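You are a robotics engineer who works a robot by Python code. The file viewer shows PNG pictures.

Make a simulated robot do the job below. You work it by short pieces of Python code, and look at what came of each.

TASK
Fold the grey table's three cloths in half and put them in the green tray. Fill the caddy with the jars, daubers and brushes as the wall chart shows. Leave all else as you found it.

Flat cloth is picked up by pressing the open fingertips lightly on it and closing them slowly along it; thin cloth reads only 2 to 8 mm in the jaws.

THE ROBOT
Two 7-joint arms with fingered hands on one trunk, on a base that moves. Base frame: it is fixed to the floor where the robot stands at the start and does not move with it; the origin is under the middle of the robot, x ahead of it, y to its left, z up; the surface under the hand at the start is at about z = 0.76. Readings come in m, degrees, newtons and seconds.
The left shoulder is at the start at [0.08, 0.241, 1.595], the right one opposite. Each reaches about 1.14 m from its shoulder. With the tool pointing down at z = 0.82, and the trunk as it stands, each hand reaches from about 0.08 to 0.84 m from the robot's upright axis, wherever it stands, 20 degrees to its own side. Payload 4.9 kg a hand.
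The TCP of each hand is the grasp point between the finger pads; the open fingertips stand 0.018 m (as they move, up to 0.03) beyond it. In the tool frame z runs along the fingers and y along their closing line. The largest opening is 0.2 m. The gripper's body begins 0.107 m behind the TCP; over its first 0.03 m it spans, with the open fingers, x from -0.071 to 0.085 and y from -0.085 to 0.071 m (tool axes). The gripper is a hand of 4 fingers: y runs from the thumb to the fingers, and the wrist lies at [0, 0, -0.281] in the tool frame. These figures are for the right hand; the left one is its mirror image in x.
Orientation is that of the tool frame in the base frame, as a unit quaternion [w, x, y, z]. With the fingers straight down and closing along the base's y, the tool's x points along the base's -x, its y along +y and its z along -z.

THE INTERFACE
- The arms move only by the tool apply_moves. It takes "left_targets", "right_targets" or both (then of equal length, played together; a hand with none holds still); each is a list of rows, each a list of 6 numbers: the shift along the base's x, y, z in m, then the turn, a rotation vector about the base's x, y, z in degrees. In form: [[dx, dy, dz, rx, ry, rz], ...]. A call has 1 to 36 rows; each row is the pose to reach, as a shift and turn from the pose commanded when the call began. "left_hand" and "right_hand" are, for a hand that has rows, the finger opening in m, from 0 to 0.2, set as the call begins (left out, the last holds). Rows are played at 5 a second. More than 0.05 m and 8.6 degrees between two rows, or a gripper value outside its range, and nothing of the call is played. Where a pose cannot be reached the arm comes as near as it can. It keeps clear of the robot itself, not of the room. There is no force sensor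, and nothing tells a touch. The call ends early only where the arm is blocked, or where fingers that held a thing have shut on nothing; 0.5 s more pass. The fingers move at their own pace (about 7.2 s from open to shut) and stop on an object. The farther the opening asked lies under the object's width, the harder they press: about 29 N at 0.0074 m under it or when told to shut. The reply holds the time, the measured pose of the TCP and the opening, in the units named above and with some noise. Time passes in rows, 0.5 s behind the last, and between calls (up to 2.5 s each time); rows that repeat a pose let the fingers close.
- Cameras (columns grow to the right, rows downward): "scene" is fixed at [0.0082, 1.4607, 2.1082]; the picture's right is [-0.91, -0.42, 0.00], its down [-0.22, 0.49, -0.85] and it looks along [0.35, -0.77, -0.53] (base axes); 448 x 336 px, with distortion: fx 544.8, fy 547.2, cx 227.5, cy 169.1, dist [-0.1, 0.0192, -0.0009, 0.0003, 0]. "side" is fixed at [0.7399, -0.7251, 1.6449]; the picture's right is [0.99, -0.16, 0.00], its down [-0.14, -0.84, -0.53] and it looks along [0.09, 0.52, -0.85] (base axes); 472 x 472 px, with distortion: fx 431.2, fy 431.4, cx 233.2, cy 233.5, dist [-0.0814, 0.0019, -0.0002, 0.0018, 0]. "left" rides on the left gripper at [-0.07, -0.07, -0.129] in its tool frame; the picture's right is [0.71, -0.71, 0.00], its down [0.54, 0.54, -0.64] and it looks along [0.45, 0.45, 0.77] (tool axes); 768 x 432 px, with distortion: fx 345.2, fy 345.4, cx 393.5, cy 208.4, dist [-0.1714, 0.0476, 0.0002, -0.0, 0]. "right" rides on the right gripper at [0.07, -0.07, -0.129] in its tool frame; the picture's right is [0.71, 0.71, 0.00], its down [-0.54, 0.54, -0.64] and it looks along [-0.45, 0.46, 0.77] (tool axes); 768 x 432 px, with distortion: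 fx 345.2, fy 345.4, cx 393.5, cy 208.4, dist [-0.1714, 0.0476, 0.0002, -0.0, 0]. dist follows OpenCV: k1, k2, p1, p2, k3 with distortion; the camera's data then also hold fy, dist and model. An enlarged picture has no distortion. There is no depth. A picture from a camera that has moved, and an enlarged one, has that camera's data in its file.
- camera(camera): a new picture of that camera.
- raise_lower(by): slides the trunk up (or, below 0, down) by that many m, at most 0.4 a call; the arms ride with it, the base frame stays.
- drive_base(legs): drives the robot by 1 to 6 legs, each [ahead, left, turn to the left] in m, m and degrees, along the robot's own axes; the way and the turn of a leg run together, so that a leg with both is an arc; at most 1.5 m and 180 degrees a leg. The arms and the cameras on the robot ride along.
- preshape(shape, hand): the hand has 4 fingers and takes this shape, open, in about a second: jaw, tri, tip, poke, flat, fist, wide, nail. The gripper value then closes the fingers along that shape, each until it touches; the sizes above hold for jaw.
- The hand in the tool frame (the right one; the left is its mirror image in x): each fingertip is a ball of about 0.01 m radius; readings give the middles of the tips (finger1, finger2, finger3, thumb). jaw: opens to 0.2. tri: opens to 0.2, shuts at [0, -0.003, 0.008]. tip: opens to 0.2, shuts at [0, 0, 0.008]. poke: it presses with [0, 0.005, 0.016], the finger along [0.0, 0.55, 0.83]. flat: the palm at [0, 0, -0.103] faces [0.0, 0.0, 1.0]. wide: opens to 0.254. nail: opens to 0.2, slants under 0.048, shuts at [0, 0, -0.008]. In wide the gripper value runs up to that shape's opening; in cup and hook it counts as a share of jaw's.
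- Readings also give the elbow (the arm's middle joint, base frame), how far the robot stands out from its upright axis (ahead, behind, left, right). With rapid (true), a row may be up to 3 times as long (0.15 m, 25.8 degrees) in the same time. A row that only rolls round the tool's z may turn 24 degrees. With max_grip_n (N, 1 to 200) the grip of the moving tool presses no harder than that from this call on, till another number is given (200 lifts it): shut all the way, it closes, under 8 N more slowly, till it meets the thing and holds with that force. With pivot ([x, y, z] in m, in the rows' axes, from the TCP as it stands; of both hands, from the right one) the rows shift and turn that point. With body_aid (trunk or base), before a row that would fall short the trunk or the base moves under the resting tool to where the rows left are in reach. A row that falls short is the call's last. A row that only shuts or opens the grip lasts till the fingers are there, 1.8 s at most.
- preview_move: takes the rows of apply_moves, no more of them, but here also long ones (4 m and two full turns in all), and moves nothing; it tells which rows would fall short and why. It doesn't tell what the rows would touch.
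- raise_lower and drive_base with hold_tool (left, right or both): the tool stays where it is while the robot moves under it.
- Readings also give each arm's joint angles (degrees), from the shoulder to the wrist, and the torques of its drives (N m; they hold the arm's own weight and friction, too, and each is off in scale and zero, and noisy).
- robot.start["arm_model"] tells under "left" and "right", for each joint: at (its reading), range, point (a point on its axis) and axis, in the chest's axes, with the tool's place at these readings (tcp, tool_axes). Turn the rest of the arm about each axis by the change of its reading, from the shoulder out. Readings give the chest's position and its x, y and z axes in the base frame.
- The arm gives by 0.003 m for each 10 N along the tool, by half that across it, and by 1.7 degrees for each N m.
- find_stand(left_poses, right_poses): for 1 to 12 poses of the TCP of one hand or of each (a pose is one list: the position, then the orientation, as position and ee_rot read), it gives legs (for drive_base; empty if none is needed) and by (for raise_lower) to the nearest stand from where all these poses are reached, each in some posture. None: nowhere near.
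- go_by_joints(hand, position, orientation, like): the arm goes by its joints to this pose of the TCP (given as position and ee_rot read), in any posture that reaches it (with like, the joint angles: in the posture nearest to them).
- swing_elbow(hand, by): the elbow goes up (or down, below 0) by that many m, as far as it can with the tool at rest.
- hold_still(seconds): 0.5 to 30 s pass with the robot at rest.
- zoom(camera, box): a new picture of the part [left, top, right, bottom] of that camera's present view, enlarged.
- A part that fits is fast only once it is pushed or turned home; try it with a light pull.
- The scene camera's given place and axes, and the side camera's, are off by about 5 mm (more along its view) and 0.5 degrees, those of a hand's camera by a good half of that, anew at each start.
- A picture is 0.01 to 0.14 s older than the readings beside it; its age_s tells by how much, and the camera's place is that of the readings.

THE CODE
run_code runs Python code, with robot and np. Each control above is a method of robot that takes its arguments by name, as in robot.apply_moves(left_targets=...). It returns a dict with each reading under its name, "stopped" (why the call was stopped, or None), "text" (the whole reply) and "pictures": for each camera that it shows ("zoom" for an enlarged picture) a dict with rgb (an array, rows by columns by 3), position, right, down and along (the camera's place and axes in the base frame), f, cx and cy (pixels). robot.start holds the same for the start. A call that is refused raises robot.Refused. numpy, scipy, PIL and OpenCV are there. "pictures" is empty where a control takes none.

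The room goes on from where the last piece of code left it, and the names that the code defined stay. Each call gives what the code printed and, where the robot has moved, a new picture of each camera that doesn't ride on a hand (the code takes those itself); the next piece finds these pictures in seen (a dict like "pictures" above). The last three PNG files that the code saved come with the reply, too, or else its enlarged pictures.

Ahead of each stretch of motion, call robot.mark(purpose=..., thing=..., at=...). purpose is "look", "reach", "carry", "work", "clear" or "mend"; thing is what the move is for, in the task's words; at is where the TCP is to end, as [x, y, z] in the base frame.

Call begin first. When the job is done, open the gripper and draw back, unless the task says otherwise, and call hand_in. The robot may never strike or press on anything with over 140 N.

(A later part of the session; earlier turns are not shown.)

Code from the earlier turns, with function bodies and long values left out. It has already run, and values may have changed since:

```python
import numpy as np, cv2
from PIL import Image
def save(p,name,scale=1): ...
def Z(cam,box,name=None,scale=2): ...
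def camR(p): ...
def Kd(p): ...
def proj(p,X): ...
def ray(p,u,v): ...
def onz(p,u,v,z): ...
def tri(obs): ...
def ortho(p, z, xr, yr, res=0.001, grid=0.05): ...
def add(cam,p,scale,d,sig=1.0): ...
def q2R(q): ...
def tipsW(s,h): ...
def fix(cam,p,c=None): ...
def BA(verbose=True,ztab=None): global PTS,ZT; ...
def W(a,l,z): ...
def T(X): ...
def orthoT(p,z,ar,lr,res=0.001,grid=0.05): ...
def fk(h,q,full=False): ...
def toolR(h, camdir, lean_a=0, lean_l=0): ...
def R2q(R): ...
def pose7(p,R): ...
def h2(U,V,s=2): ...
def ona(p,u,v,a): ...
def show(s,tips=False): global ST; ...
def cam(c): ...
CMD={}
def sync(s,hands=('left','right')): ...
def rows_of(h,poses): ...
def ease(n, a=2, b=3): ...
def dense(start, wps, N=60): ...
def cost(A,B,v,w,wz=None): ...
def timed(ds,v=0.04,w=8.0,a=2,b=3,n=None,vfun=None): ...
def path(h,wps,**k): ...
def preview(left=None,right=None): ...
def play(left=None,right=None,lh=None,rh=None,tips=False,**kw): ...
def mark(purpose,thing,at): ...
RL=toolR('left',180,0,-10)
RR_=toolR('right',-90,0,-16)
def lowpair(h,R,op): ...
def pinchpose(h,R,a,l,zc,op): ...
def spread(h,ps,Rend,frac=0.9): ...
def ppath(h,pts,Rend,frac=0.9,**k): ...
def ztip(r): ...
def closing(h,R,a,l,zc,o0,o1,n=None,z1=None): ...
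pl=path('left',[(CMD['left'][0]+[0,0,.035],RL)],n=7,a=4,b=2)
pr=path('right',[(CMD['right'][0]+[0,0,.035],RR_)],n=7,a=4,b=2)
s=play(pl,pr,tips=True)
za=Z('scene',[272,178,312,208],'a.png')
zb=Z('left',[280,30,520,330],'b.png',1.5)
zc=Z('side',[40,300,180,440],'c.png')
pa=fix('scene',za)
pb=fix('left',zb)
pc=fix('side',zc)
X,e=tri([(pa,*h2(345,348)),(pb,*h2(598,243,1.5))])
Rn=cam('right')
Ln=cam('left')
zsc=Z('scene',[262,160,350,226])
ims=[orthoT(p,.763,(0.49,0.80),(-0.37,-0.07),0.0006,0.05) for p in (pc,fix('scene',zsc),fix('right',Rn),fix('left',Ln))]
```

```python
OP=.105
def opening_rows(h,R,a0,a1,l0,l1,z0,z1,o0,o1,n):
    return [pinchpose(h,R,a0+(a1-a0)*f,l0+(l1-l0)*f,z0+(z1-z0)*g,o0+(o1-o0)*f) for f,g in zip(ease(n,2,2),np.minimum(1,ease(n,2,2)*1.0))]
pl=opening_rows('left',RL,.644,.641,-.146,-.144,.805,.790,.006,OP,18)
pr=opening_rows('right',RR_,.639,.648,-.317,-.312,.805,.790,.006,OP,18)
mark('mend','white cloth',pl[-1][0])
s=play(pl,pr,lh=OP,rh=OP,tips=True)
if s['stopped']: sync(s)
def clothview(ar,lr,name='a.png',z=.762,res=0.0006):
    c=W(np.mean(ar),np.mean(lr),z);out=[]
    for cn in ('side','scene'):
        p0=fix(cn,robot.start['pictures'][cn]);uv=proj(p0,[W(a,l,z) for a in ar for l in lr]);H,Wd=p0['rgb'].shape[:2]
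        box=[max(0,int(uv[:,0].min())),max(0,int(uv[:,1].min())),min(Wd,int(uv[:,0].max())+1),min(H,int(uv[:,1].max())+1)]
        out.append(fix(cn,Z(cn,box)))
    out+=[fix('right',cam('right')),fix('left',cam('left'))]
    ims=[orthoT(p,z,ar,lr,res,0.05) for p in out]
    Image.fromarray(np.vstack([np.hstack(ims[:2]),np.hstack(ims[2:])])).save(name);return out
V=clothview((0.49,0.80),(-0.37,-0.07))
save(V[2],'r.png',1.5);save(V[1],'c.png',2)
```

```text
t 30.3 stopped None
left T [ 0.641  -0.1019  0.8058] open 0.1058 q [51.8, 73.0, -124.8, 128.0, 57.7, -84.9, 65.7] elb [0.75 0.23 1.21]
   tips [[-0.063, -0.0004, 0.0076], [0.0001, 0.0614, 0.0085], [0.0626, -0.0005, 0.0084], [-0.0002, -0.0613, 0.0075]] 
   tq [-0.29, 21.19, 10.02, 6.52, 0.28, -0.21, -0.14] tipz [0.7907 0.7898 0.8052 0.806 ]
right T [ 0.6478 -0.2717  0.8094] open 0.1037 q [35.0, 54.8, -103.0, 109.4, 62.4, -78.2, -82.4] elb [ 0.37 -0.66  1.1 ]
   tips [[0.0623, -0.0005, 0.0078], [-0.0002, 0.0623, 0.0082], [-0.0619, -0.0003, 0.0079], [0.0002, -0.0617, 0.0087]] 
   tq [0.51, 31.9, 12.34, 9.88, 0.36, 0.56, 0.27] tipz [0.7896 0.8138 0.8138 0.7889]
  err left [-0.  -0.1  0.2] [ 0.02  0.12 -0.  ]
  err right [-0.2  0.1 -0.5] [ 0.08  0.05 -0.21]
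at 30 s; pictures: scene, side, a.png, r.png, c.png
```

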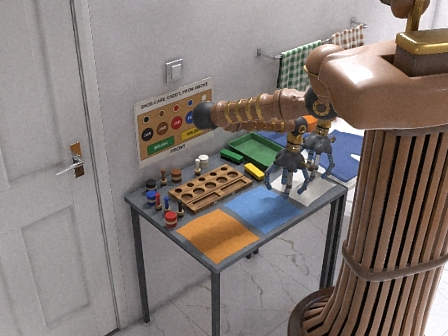

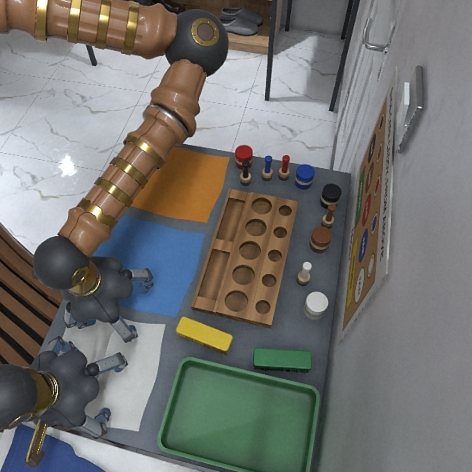

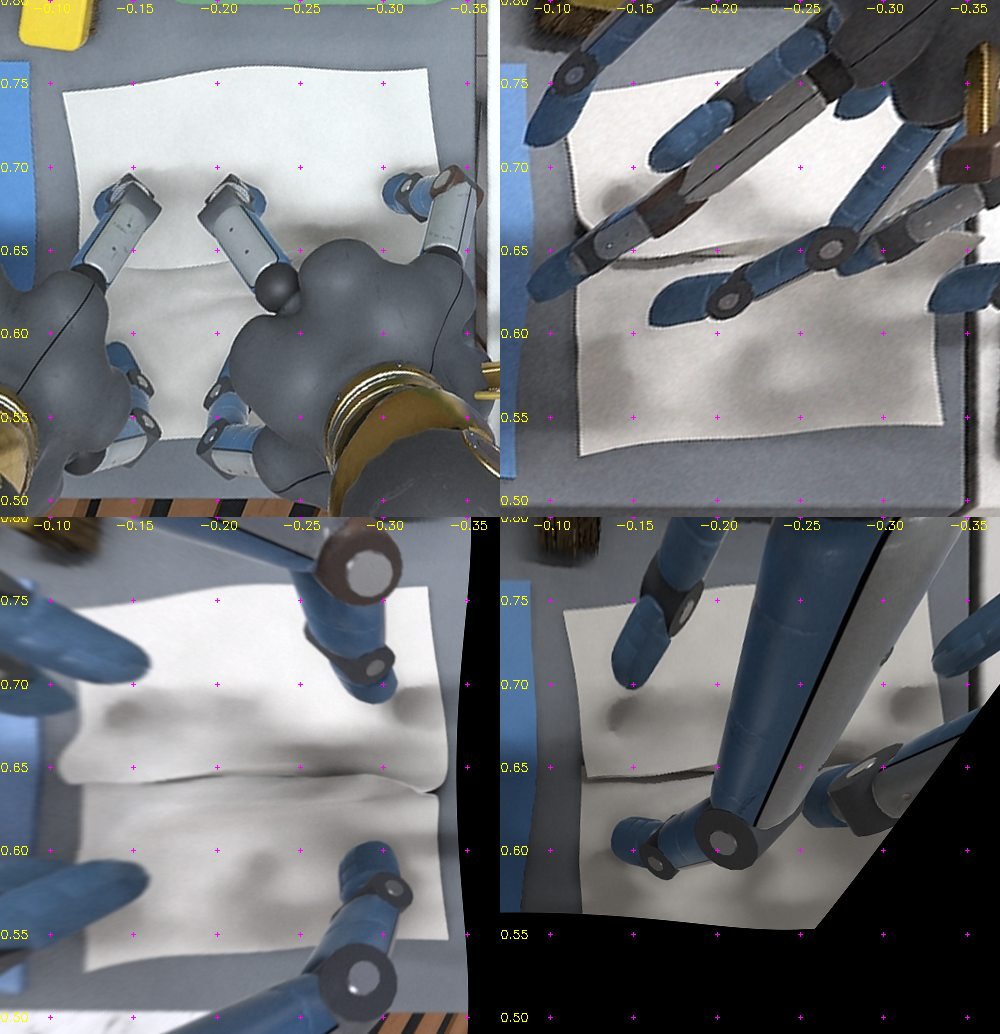

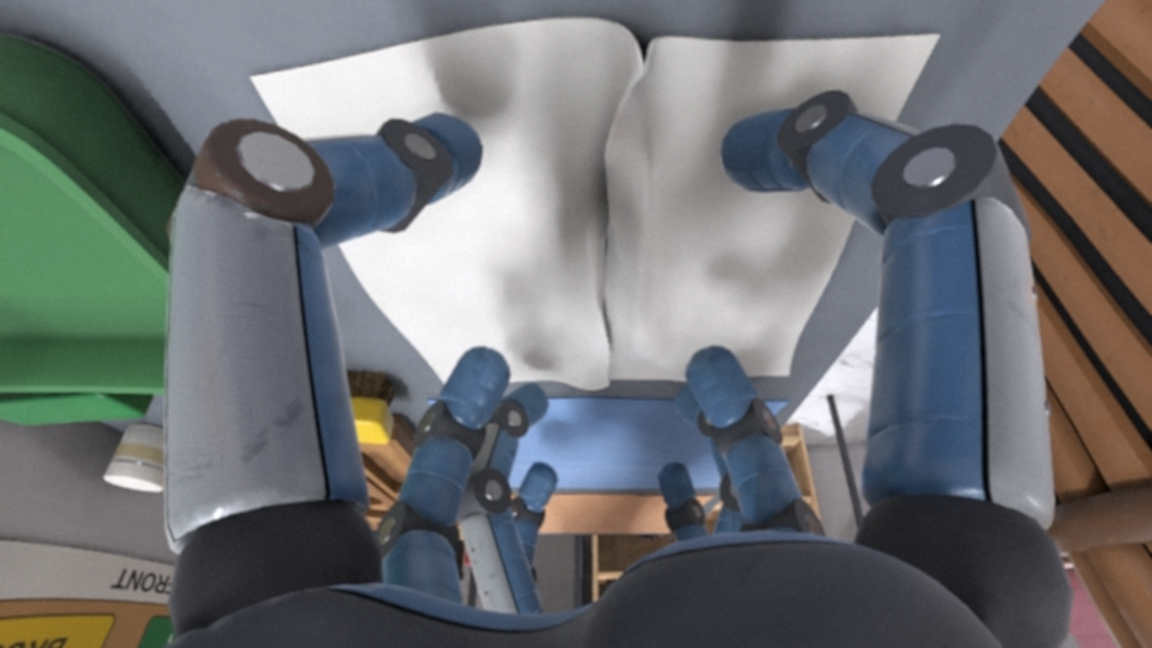

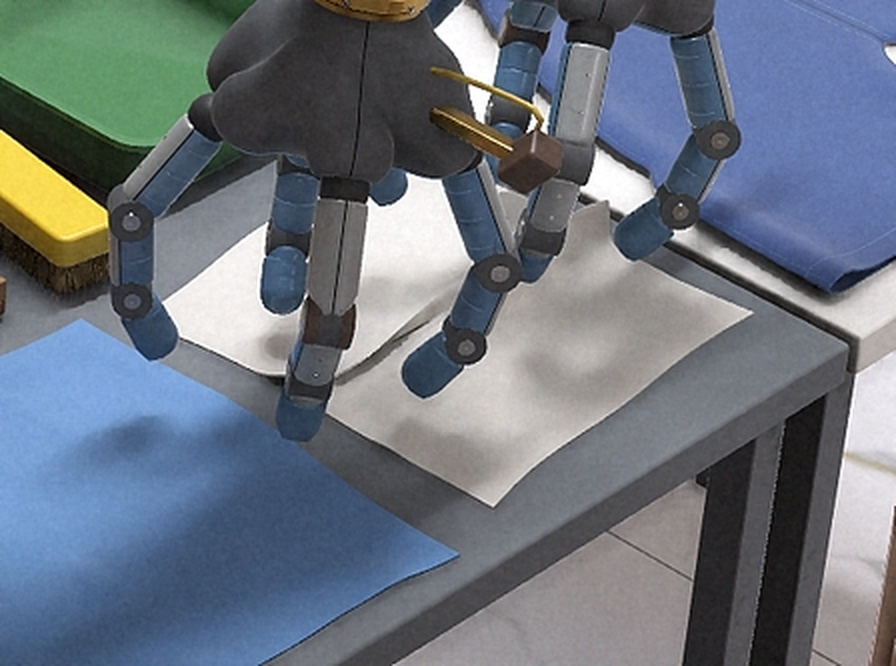

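```python
ZC=0.7688
aL,lL,aR,lR=.6415,-.144,.652,-.312
hl=pinchpose('left',RL,aL,lL,ZC,OP);hr=pinchpose('right',RR_,aR,lR,ZC,OP)
mark('reach','white cloth',hl[0])
s=play(path('left',[hl],n=4,b=3),path('right',[hr],n=4,b=3),tips=True)
pl=closing('left',RL,aL,lL,ZC,OP,.045);pr=closing('right',RR_,aR,lR,ZC,OP,.045)
mark('work','white cloth',pl[-1][0])
s=play(pl,pr,lh=.045,rh=.045,tips=True)
if s['stopped']: sync(s)
V=clothview((0.49,0.80),(-0.37,-0.07))
save(V[2],'r.png',1.5);save(V[1],'c.png',2)
```

```text
t 31.6 stopped None
left T [ 0.642  -0.103   0.7866] open 0.1058 q [51.9, 71.7, -126.3, 126.0, 55.8, -83.3, 64.8] elb [0.74 0.23 1.2 ]
   tips [[-0.062, -0.0007, 0.0079], [0.0007, 0.0617, 0.0081], [0.0626, -0.0005, 0.0084], [-0.0002, -0.0613, 0.0075]] 
   tq [0.53, 20.42, 7.08, 5.29, 0.21, -0.11, -0.15] tipz [0.7717 0.7714 0.7857 0.7864]
right T [ 0.6523 -0.2719  0.7911] open 0.104 q [34.4, 54.0, -103.7, 107.0, 61.2, -76.9, -83.6] elb [ 0.37 -0.65  1.09]
   tips [[0.0622, 0.0006, 0.0074], [-0.0002, 0.0623, 0.0082], [-0.0619, -0.0003, 0.0079], [-0.0005, -0.0601, 0.0083]] 
   tq [0.36, 31.32, 9.71, 7.41, -0.15, 0.04, 0.21] tipz [0.7723 0.795  0.7952 0.7718]
  err left [ 0.5 -1.1  2.2] [-0.48  0.05 -0.01]
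  err right [ 0.3 -0.2  2.4] [-0.45 -0.03 -0.13]
t 33.4 stopped stopped in row 8 (right hand): the held thing left the tool; the commanded pose is now the measured one
left T [ 0.6418 -0.1155  0.7819] open 0.0439 q [50.0, 70.6, -125.5, 124.5, 56.3, -84.1, 65.3] elb [0.75 0.21 1.19]
   tips [[-0.0288, 0.0, 0.0068], [-0.0001, 0.0289, 0.0071], [0.0291, 0.0001, 0.0074], [0.0007, -0.0312, 0.0084]] 
   tq [-0.43, 20.46, 10.24, 6.87, 0.08, 0.0, -0.06] tipz [0.7716 0.7713 0.7782 0.7777]
right T [ 0.6514 -0.2848  0.7851] open 0.0439 q [36.2, 54.0, -104.4, 106.6, 61.8, -76.2, -85.4] elb [ 0.36 -0.66  1.09]
   tips [[0.0305, -0.0007, 0.0066], [-0.0004, 0.0312, 0.0061], [-0.0301, 0.0007, 0.0084], [0.0004, -0.0297, 0.0071]] 
   tq [0.7, 33.24, 11.59, 9.46, 0.12, 0.44, 0.11] tipz [0.7727 0.7854 0.783  0.7724]
  err left [0.3 7.2 1.2] [ 0.18  0.09 -0.  ]
  err right [-0.6  7.3  2.3] [ 0.08  0.05 -0.21]
t: 33.4
left_position: [0.5456, -0.3571, 0.7819]
left_ee_rot: [-0.074, 0.978, 0.19, 0.049]
left_opening: 0.0439
left_shape: jaw
left_fingertips: [[-0.0288, 0.0, 0.0068], [-0.0001, 0.0289, 0.0071], [0.0291, 0.0001, 0.0074], [0.0007, -0.0312, 0.0084]]
left_joint angles: [50.0, 70.6, -125.5, 124.5, 56.3, -84.1, 65.3]
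left_joint torques: [-0.43, 20.46, 10.24, 6.87, 0.08, 0.0, -0.06]
left_elbow: [0.771, -0.095, 1.193]
right_position: [0.4883, -0.5167, 0.7851]
right_ee_rot: [0.078, -0.187, 0.972, 0.116]
right_opening: 0.0439
right_shape: jaw
right_fingertips: [[0.0305, -0.0007, 0.0066], [-0.0004, 0.0312, 0.0061], [-0.0301, 0.0007, 0.0084], [0.0004, -0.0297, 0.0071]]
right_joint angles: [36.2, 54.0, -104.4, 106.6, 61.8, -76.2, -85.4]
right_joint torques: [0.7, 33.24, 11.59, 9.46, 0.12, 0.44, 0.11]
right_elbow: [0.075, -0.748, 1.093]
left joints allow a turn about the tool's z of: [250.0, -140.0]
right joints allow a turn about the tool's z of: [290.0, -100.0]
trunk travel left (down, up): [-0.382, 0.458]
robot x, y, heading: [0.126, -0.1772, -47.9]
stands out: [0.58, 0.3, 0.62, 0.49]
chest position: [0.1278, -0.1815, 1.364]
chest axes: [[0.6704, -0.742, -0.0039], [0.742, 0.6704, -0.0005], [0.003, -0.0025, 1.0]]
stopped in row 8 (right hand): the held thing left the tool; the commanded pose is now the measured one
at 34 s; pictures: scene, side, a.png, r.png, c.png
```

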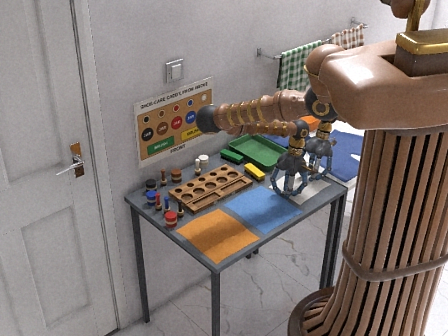

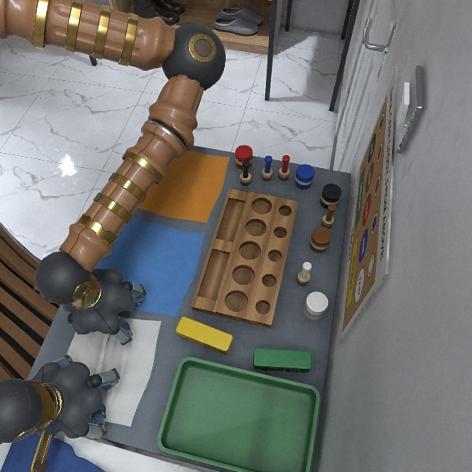

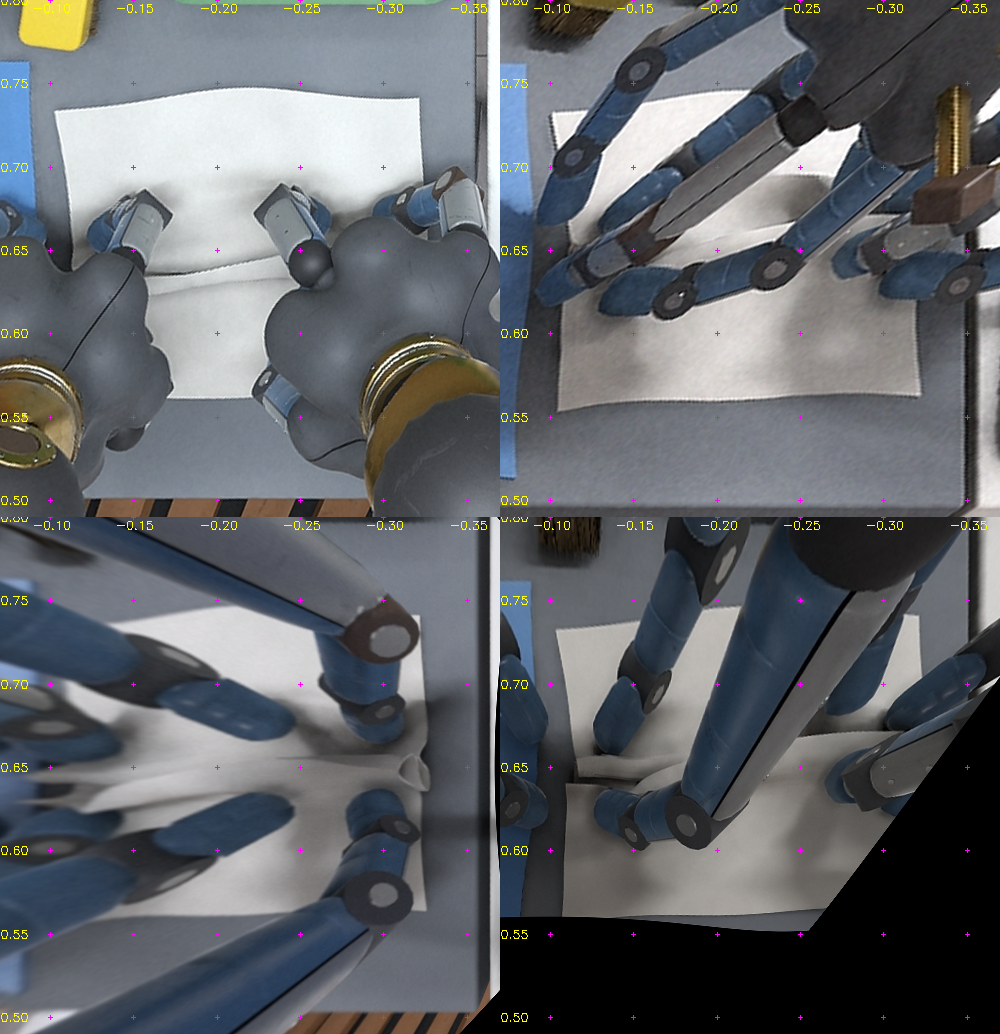

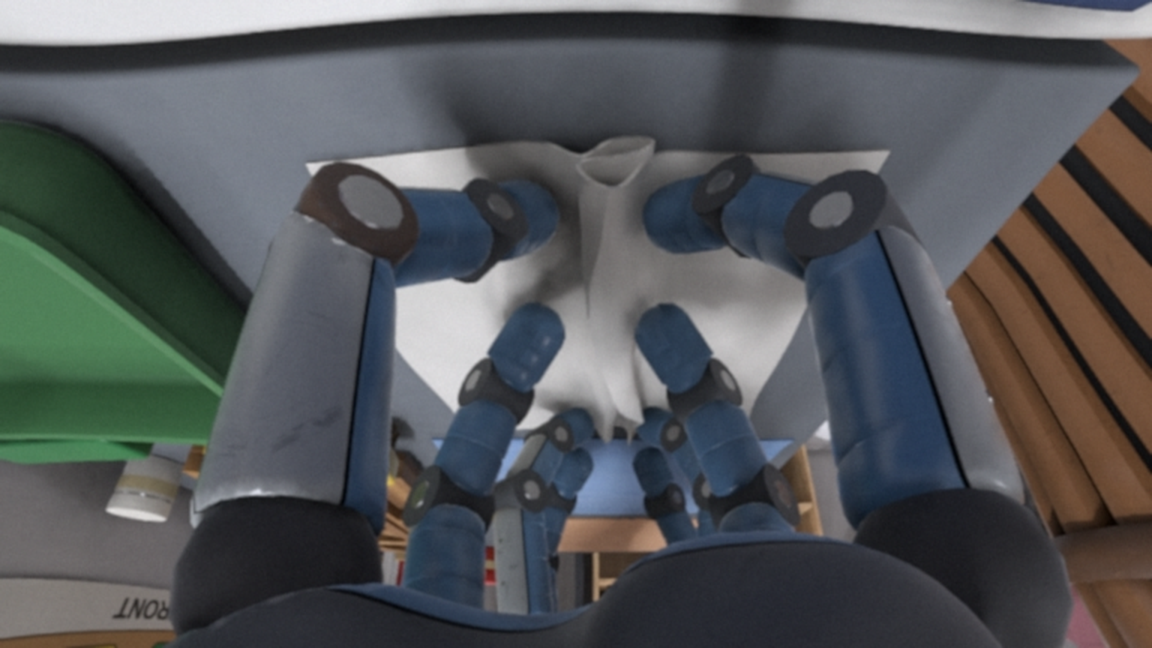

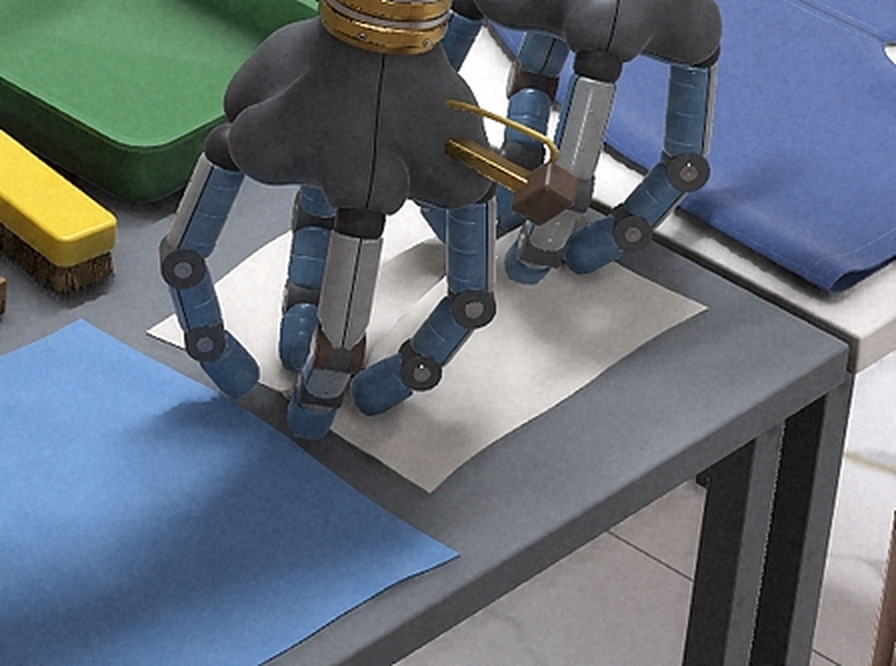

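```python
Z('right',[330,70,480,170],'a.png',1.5);Z('left',[290,110,490,250],'b.png',1.5);Z('side',[55,310,145,400],'c.png')
```

```text
at 34 s; pictures: a.png, b.png, c.png
```

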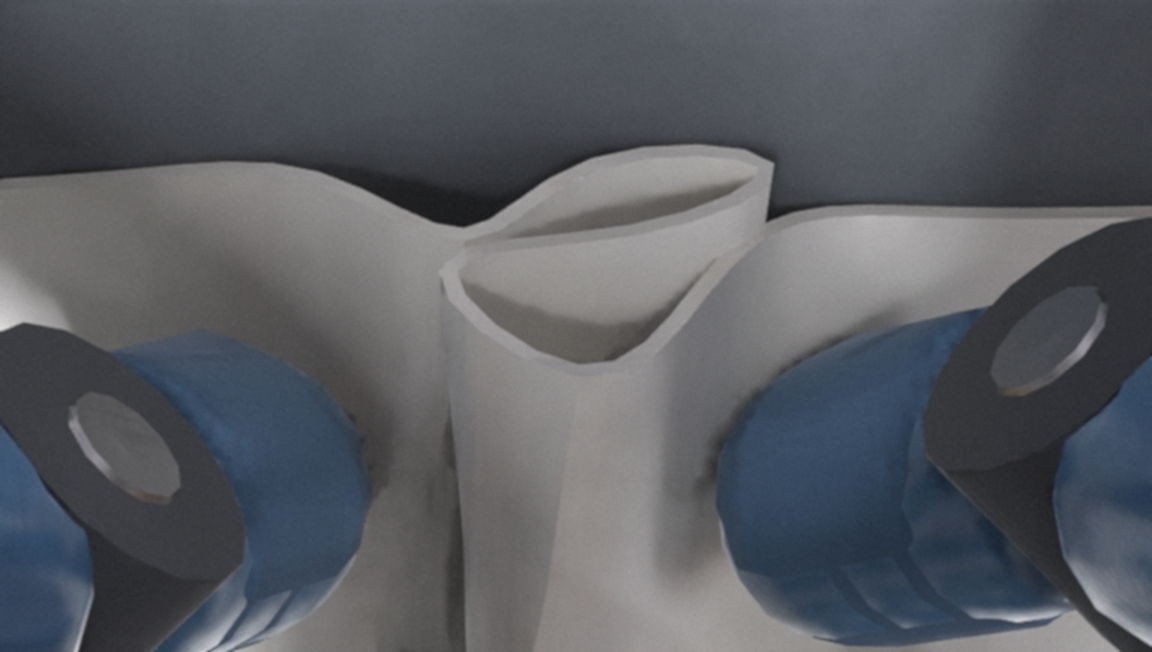

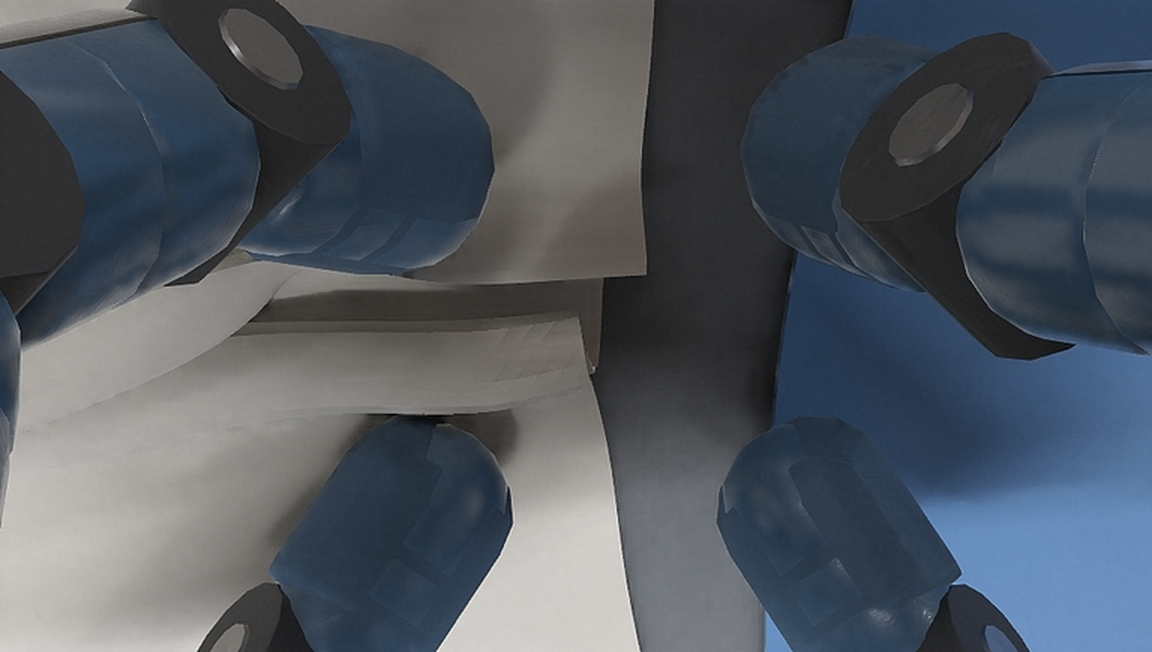

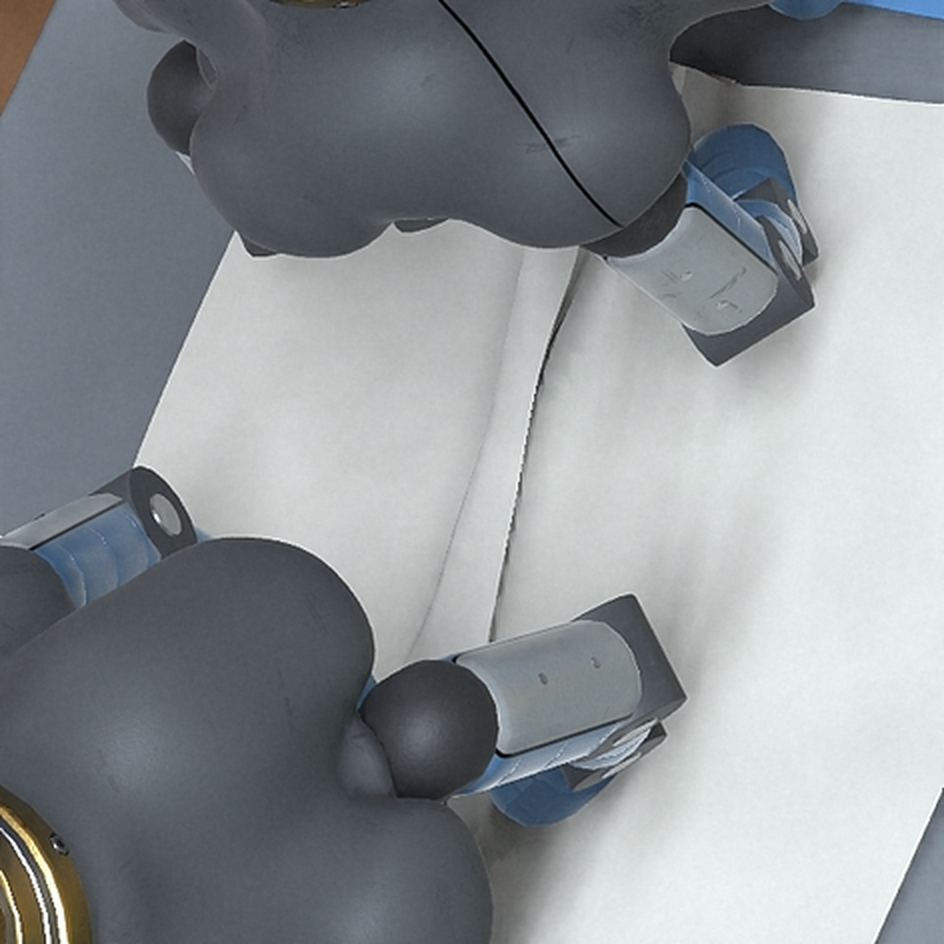

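```python
ZC=0.7690
def opening_lin(h,R,a,l,zc,o0,o1):
    n=int(np.ceil(abs(o0-o1)/0.029/0.2))
    return [pinchpose(h,R,a,l,zc,o0+(o1-o0)*(i+1)/n) for i in range(n)]
pl=opening_lin('left',RL,.642,-.1368,ZC,.044,.145);pr=opening_lin('right',RR_,.6514,-.3047,ZC,.044,.145)
preview(pl,pr)
mark('mend','white cloth',pl[-1][0])
s=play(pl,pr,lh=.145,rh=.145,tips=True)
if s['stopped']: sync(s)
V=clothview((0.49,0.80),(-0.37,-0.07))
save(V[2],'r.png',1.5);save(V[1],'c.png',2)
```

```text
every row is in reach
left fingertips at the last pose, as now bent (base frame): [[0.531, -0.335, 0.775], [0.572, -0.352, 0.775], [0.589, -0.312, 0.783], [0.548, -0.294, 0.783]]
right fingertips at the last pose, as now bent (base frame): [[0.473, -0.494, 0.779], [0.49, -0.454, 0.791], [0.532, -0.472, 0.791], [0.515, -0.512, 0.779]]
t 38.1 stopped None
left T [ 0.6417 -0.0823  0.7895] open 0.1453 q [55.0, 72.8, -127.7, 128.1, 54.7, -82.7, 63.8] elb [0.74 0.25 1.21]
   tips [[-0.0825, -0.0002, 0.008], [0.0006, 0.0821, 0.0084], [0.0824, -0.0004, 0.0088], [-0.0004, -0.0824, 0.0078]] 
   tq [0.67, 21.99, 7.05, 4.68, 0.14, -0.98, 0.06] tipz [0.7723 0.7719 0.7902 0.7912]
right T [ 0.6529 -0.2524  0.7957] open 0.1465 q [31.6, 53.7, -102.5, 106.9, 61.0, -78.2, -81.7] elb [ 0.38 -0.64  1.09]
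   tips [[0.087, -0.0022, 0.0079], [0.0002, 0.0812, 0.0081], [-0.0809, -0.0002, 0.0085], [-0.0013, -0.0808, 0.0086]] 
   tq [0.32, 26.66, 7.63, 9.79, 1.48, 0.37, 0.25] tipz [0.772  0.8032 0.802  0.7724]
  err left [-0.3 -1.6  2.5] [-0.74  0.03 -0.14]
  err right [ 1.5 -1.6  2.9] [-0.86  0.35  0.15]
at 38 s; pictures: scene, side, a.png, r.png, c.png
```

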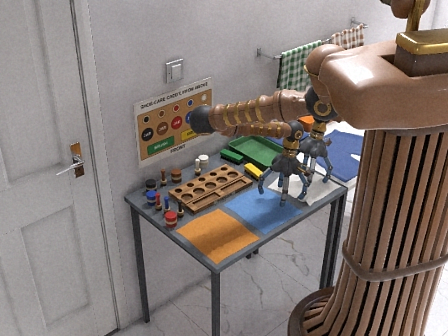

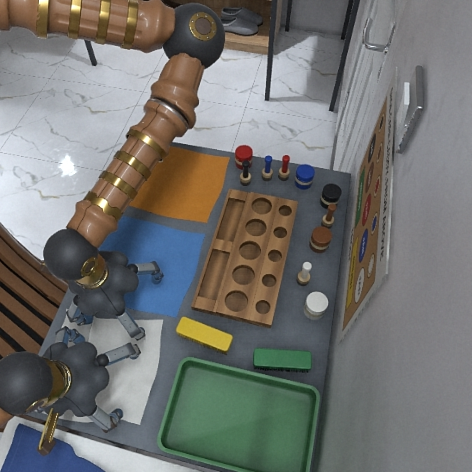

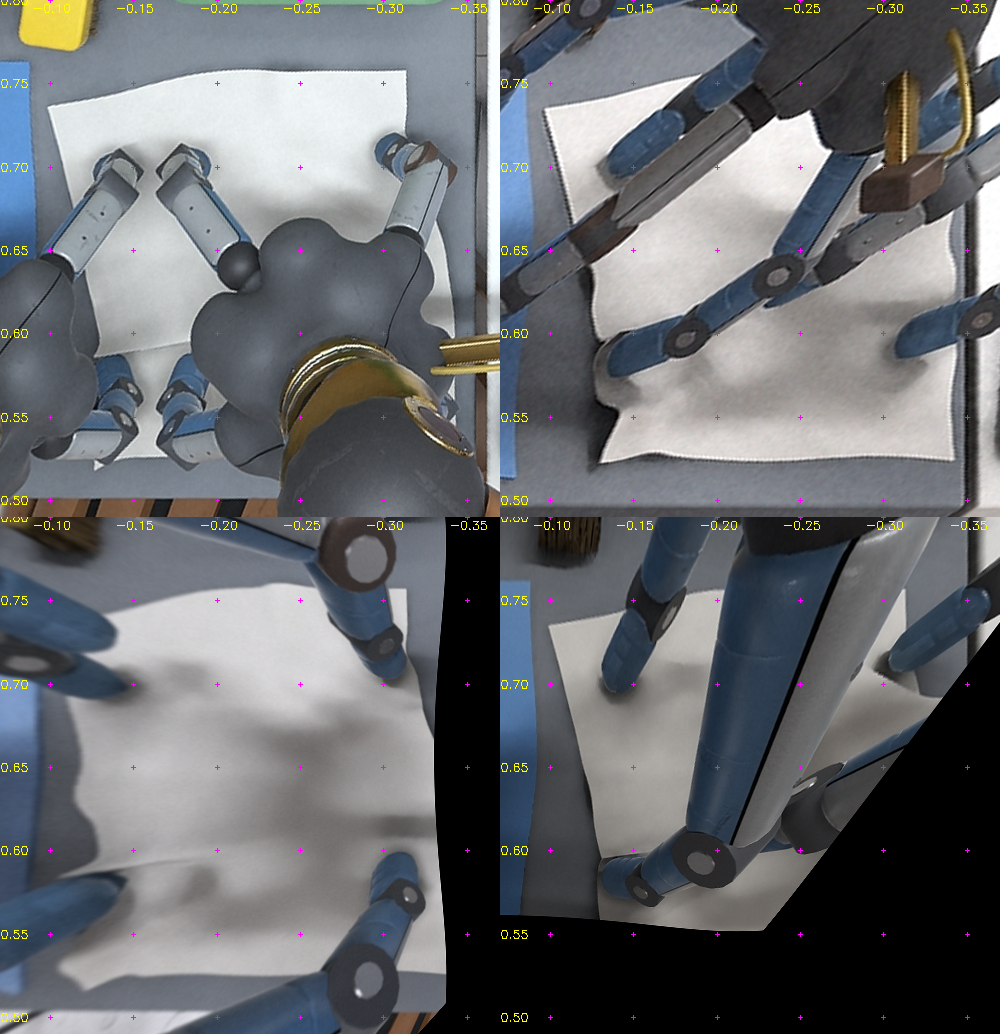

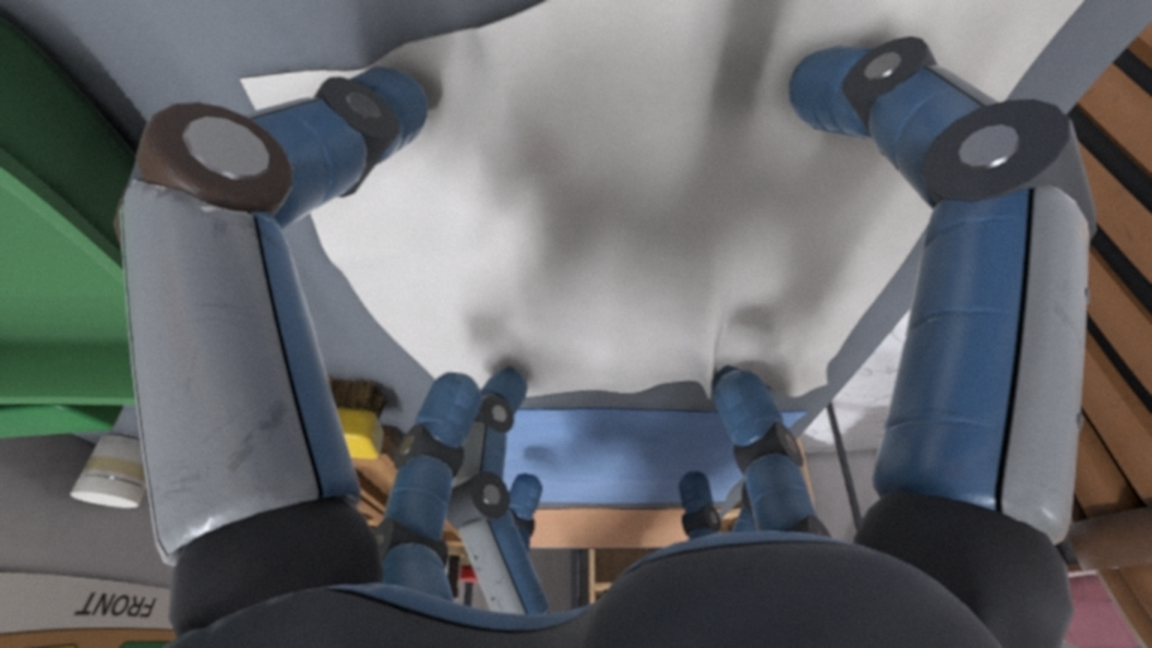

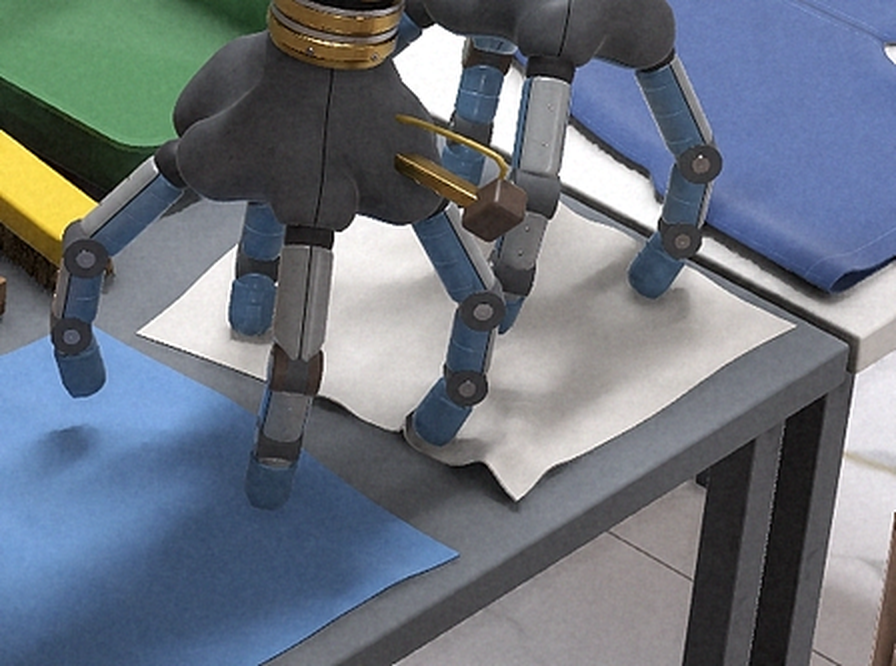

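```python
OP=.05
def lift_close(h,R,a0,a1,l0,l1,z0,z1,o0,o1):
    n=int(np.ceil(abs(o0-o1)/0.029/0.2))
    return [pinchpose(h,R,a0+(a1-a0)*(i+1)/n,l0+(l1-l0)*(i+1)/n,z0+(z1-z0)*min(1,(i+1)/2),o0+(o1-o0)*(i+1)/n) for i in range(n)]
mark('mend','white cloth',CMD['left'][0]+[0,0,.03])
s=play(path('left',[(CMD['left'][0]+[0,0,.025],RL)],n=3,a=1,b=1),path('right',[(CMD['right'][0]+[0,0,.025],RR_)],n=3,a=1,b=1))
pl=lift_close('left',RL,.642,.625,-.137,-.148,.794,.80,.145,OP);pr=lift_close('right',RR_,.6514,.642,-.305,-.312,.794,.80,.145,OP)
mark('mend','white cloth',pl[-1][0])
s=play(pl,pr,lh=OP,rh=OP,tips=True)
if s['stopped']: sync(s)
V=clothview((0.49,0.80),(-0.37,-0.07))
save(V[3],'l.png',1.5);save(V[1],'c.png',2)
```

```text
t 39.2 stopped None
left T [ 0.6425 -0.0801  0.8125] open 0.1456 q [55.1, 74.1, -125.6, 130.1, 57.2, -84.8, 64.4] elb [0.74 0.25 1.22]
right T [ 0.6513 -0.2511  0.8182] open 0.1456 q [32.3, 54.5, -101.4, 109.5, 61.9, -79.3, -80.6] elb [ 0.38 -0.65  1.1 ]
  err left [0.5 0.6 0.5] [ 0.02  0.12 -0.  ]
  err right [-0.1 -0.3  0.4] [-0.02 -0.04  0.  ]
t 42.8 stopped None
left T [ 0.6248 -0.1251  0.8123] open 0.0497 q [48.8, 71.0, -123.0, 128.2, 58.0, -87.5, 68.4] elb [0.75 0.21 1.2 ]
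   tips [[-0.0344, -0.0004, 0.0071], [0.0005, 0.035, 0.0082], [0.0352, 0.0, 0.0079], [-0.0007, -0.0349, 0.0076]] 
   tq [-0.03, 20.71, 9.82, 6.97, 0.12, -0.19, -0.09] tipz [0.8012 0.7999 0.8088 0.8091]
right T [ 0.6428 -0.2907  0.8146] open 0.0506 q [37.8, 55.1, -103.3, 110.6, 62.8, -78.8, -84.2] elb [ 0.36 -0.67  1.1 ]
   tips [[0.0351, 0.0003, 0.0078], [0.001, 0.0348, 0.0081], [-0.0337, 0.0002, 0.0084], [0.0001, -0.0352, 0.0082]] 
   tq [0.01, 31.35, 11.54, 10.11, 0.51, 0.53, 0.23] tipz [0.8003 0.8134 0.8131 0.7999]
  err left [-0.2 -0.1  0.1] [0.02 0.11 0.11]
  err right [ 0.8 -0.3  0.1] [-0.02 -0.04  0.  ]
at 43 s; pictures: scene, side, a.png, l.png, c.png
```

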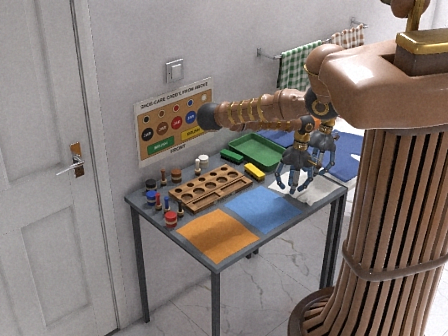

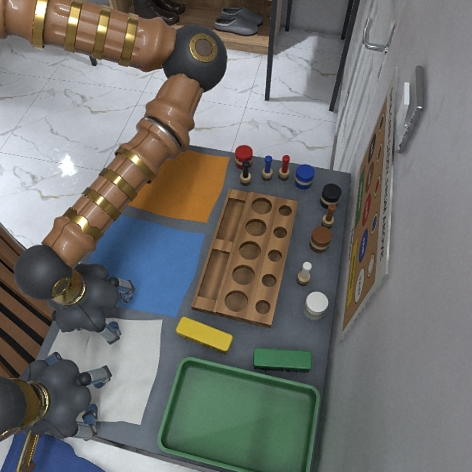

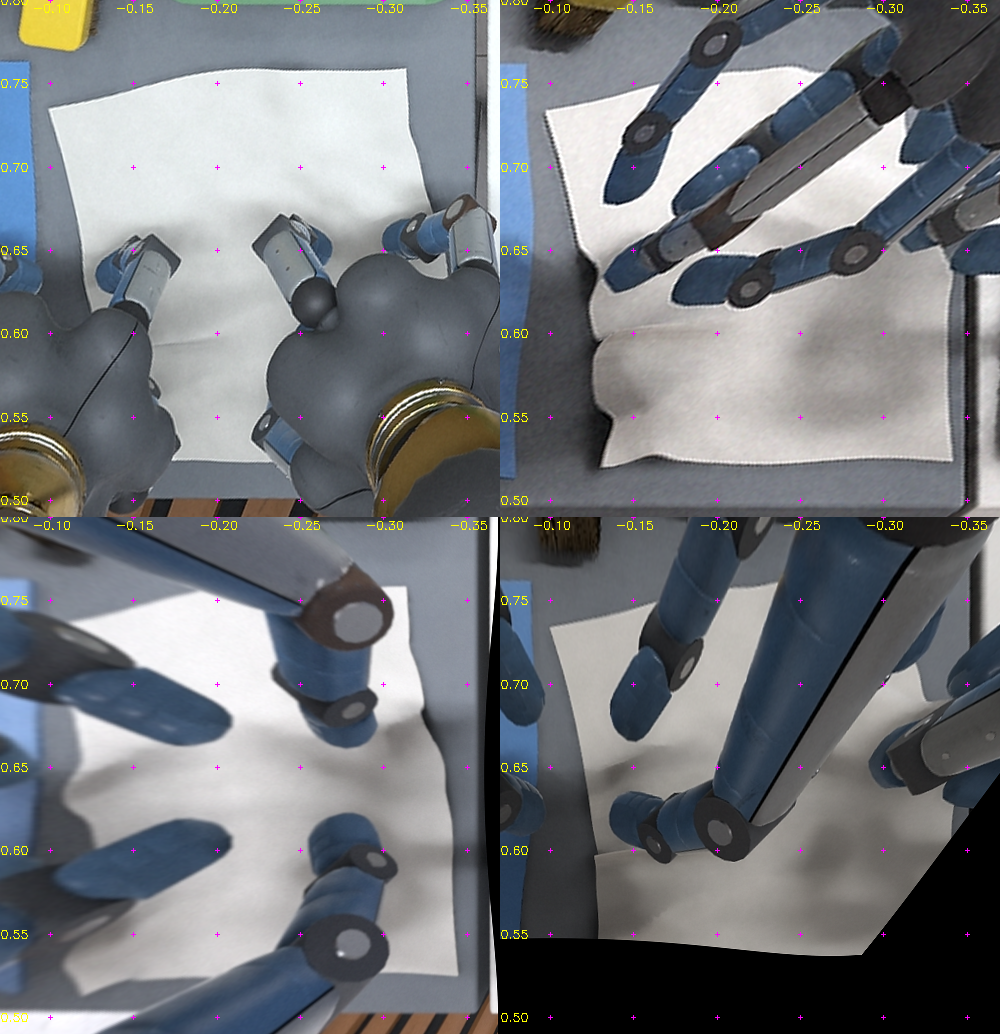

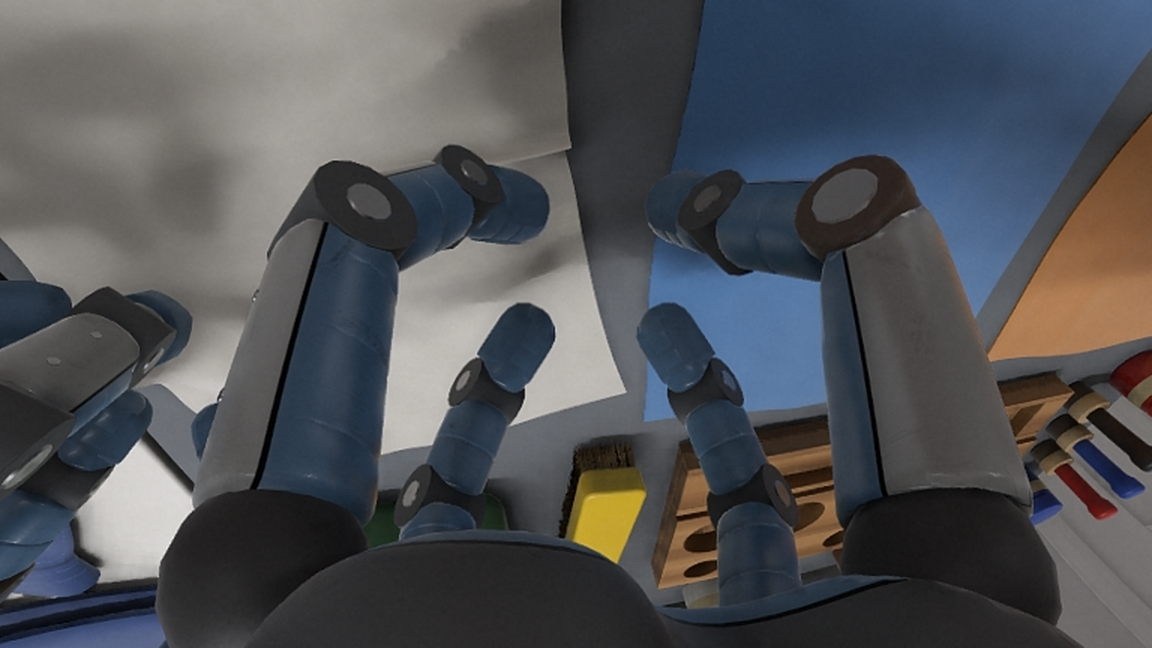

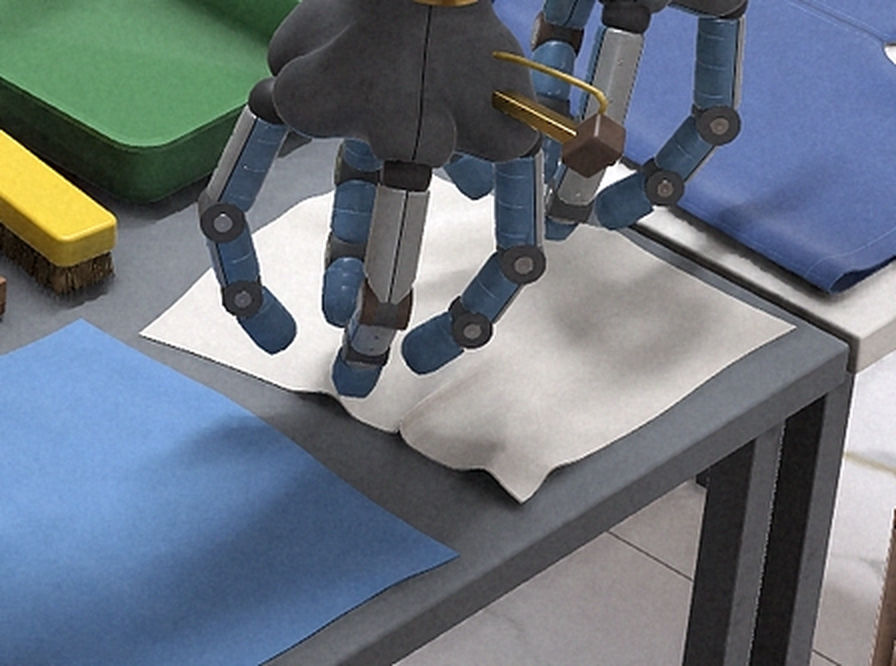

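```python
za=Z('scene',[272,178,322,215],'a.png')
zb=Z('left',[320,0,460,290],'b.png',1.5)
zc=Z('right',[300,180,500,330],'c.png',1.5)
```

```text
at 43 s; pictures: a.png, b.png, c.png
```

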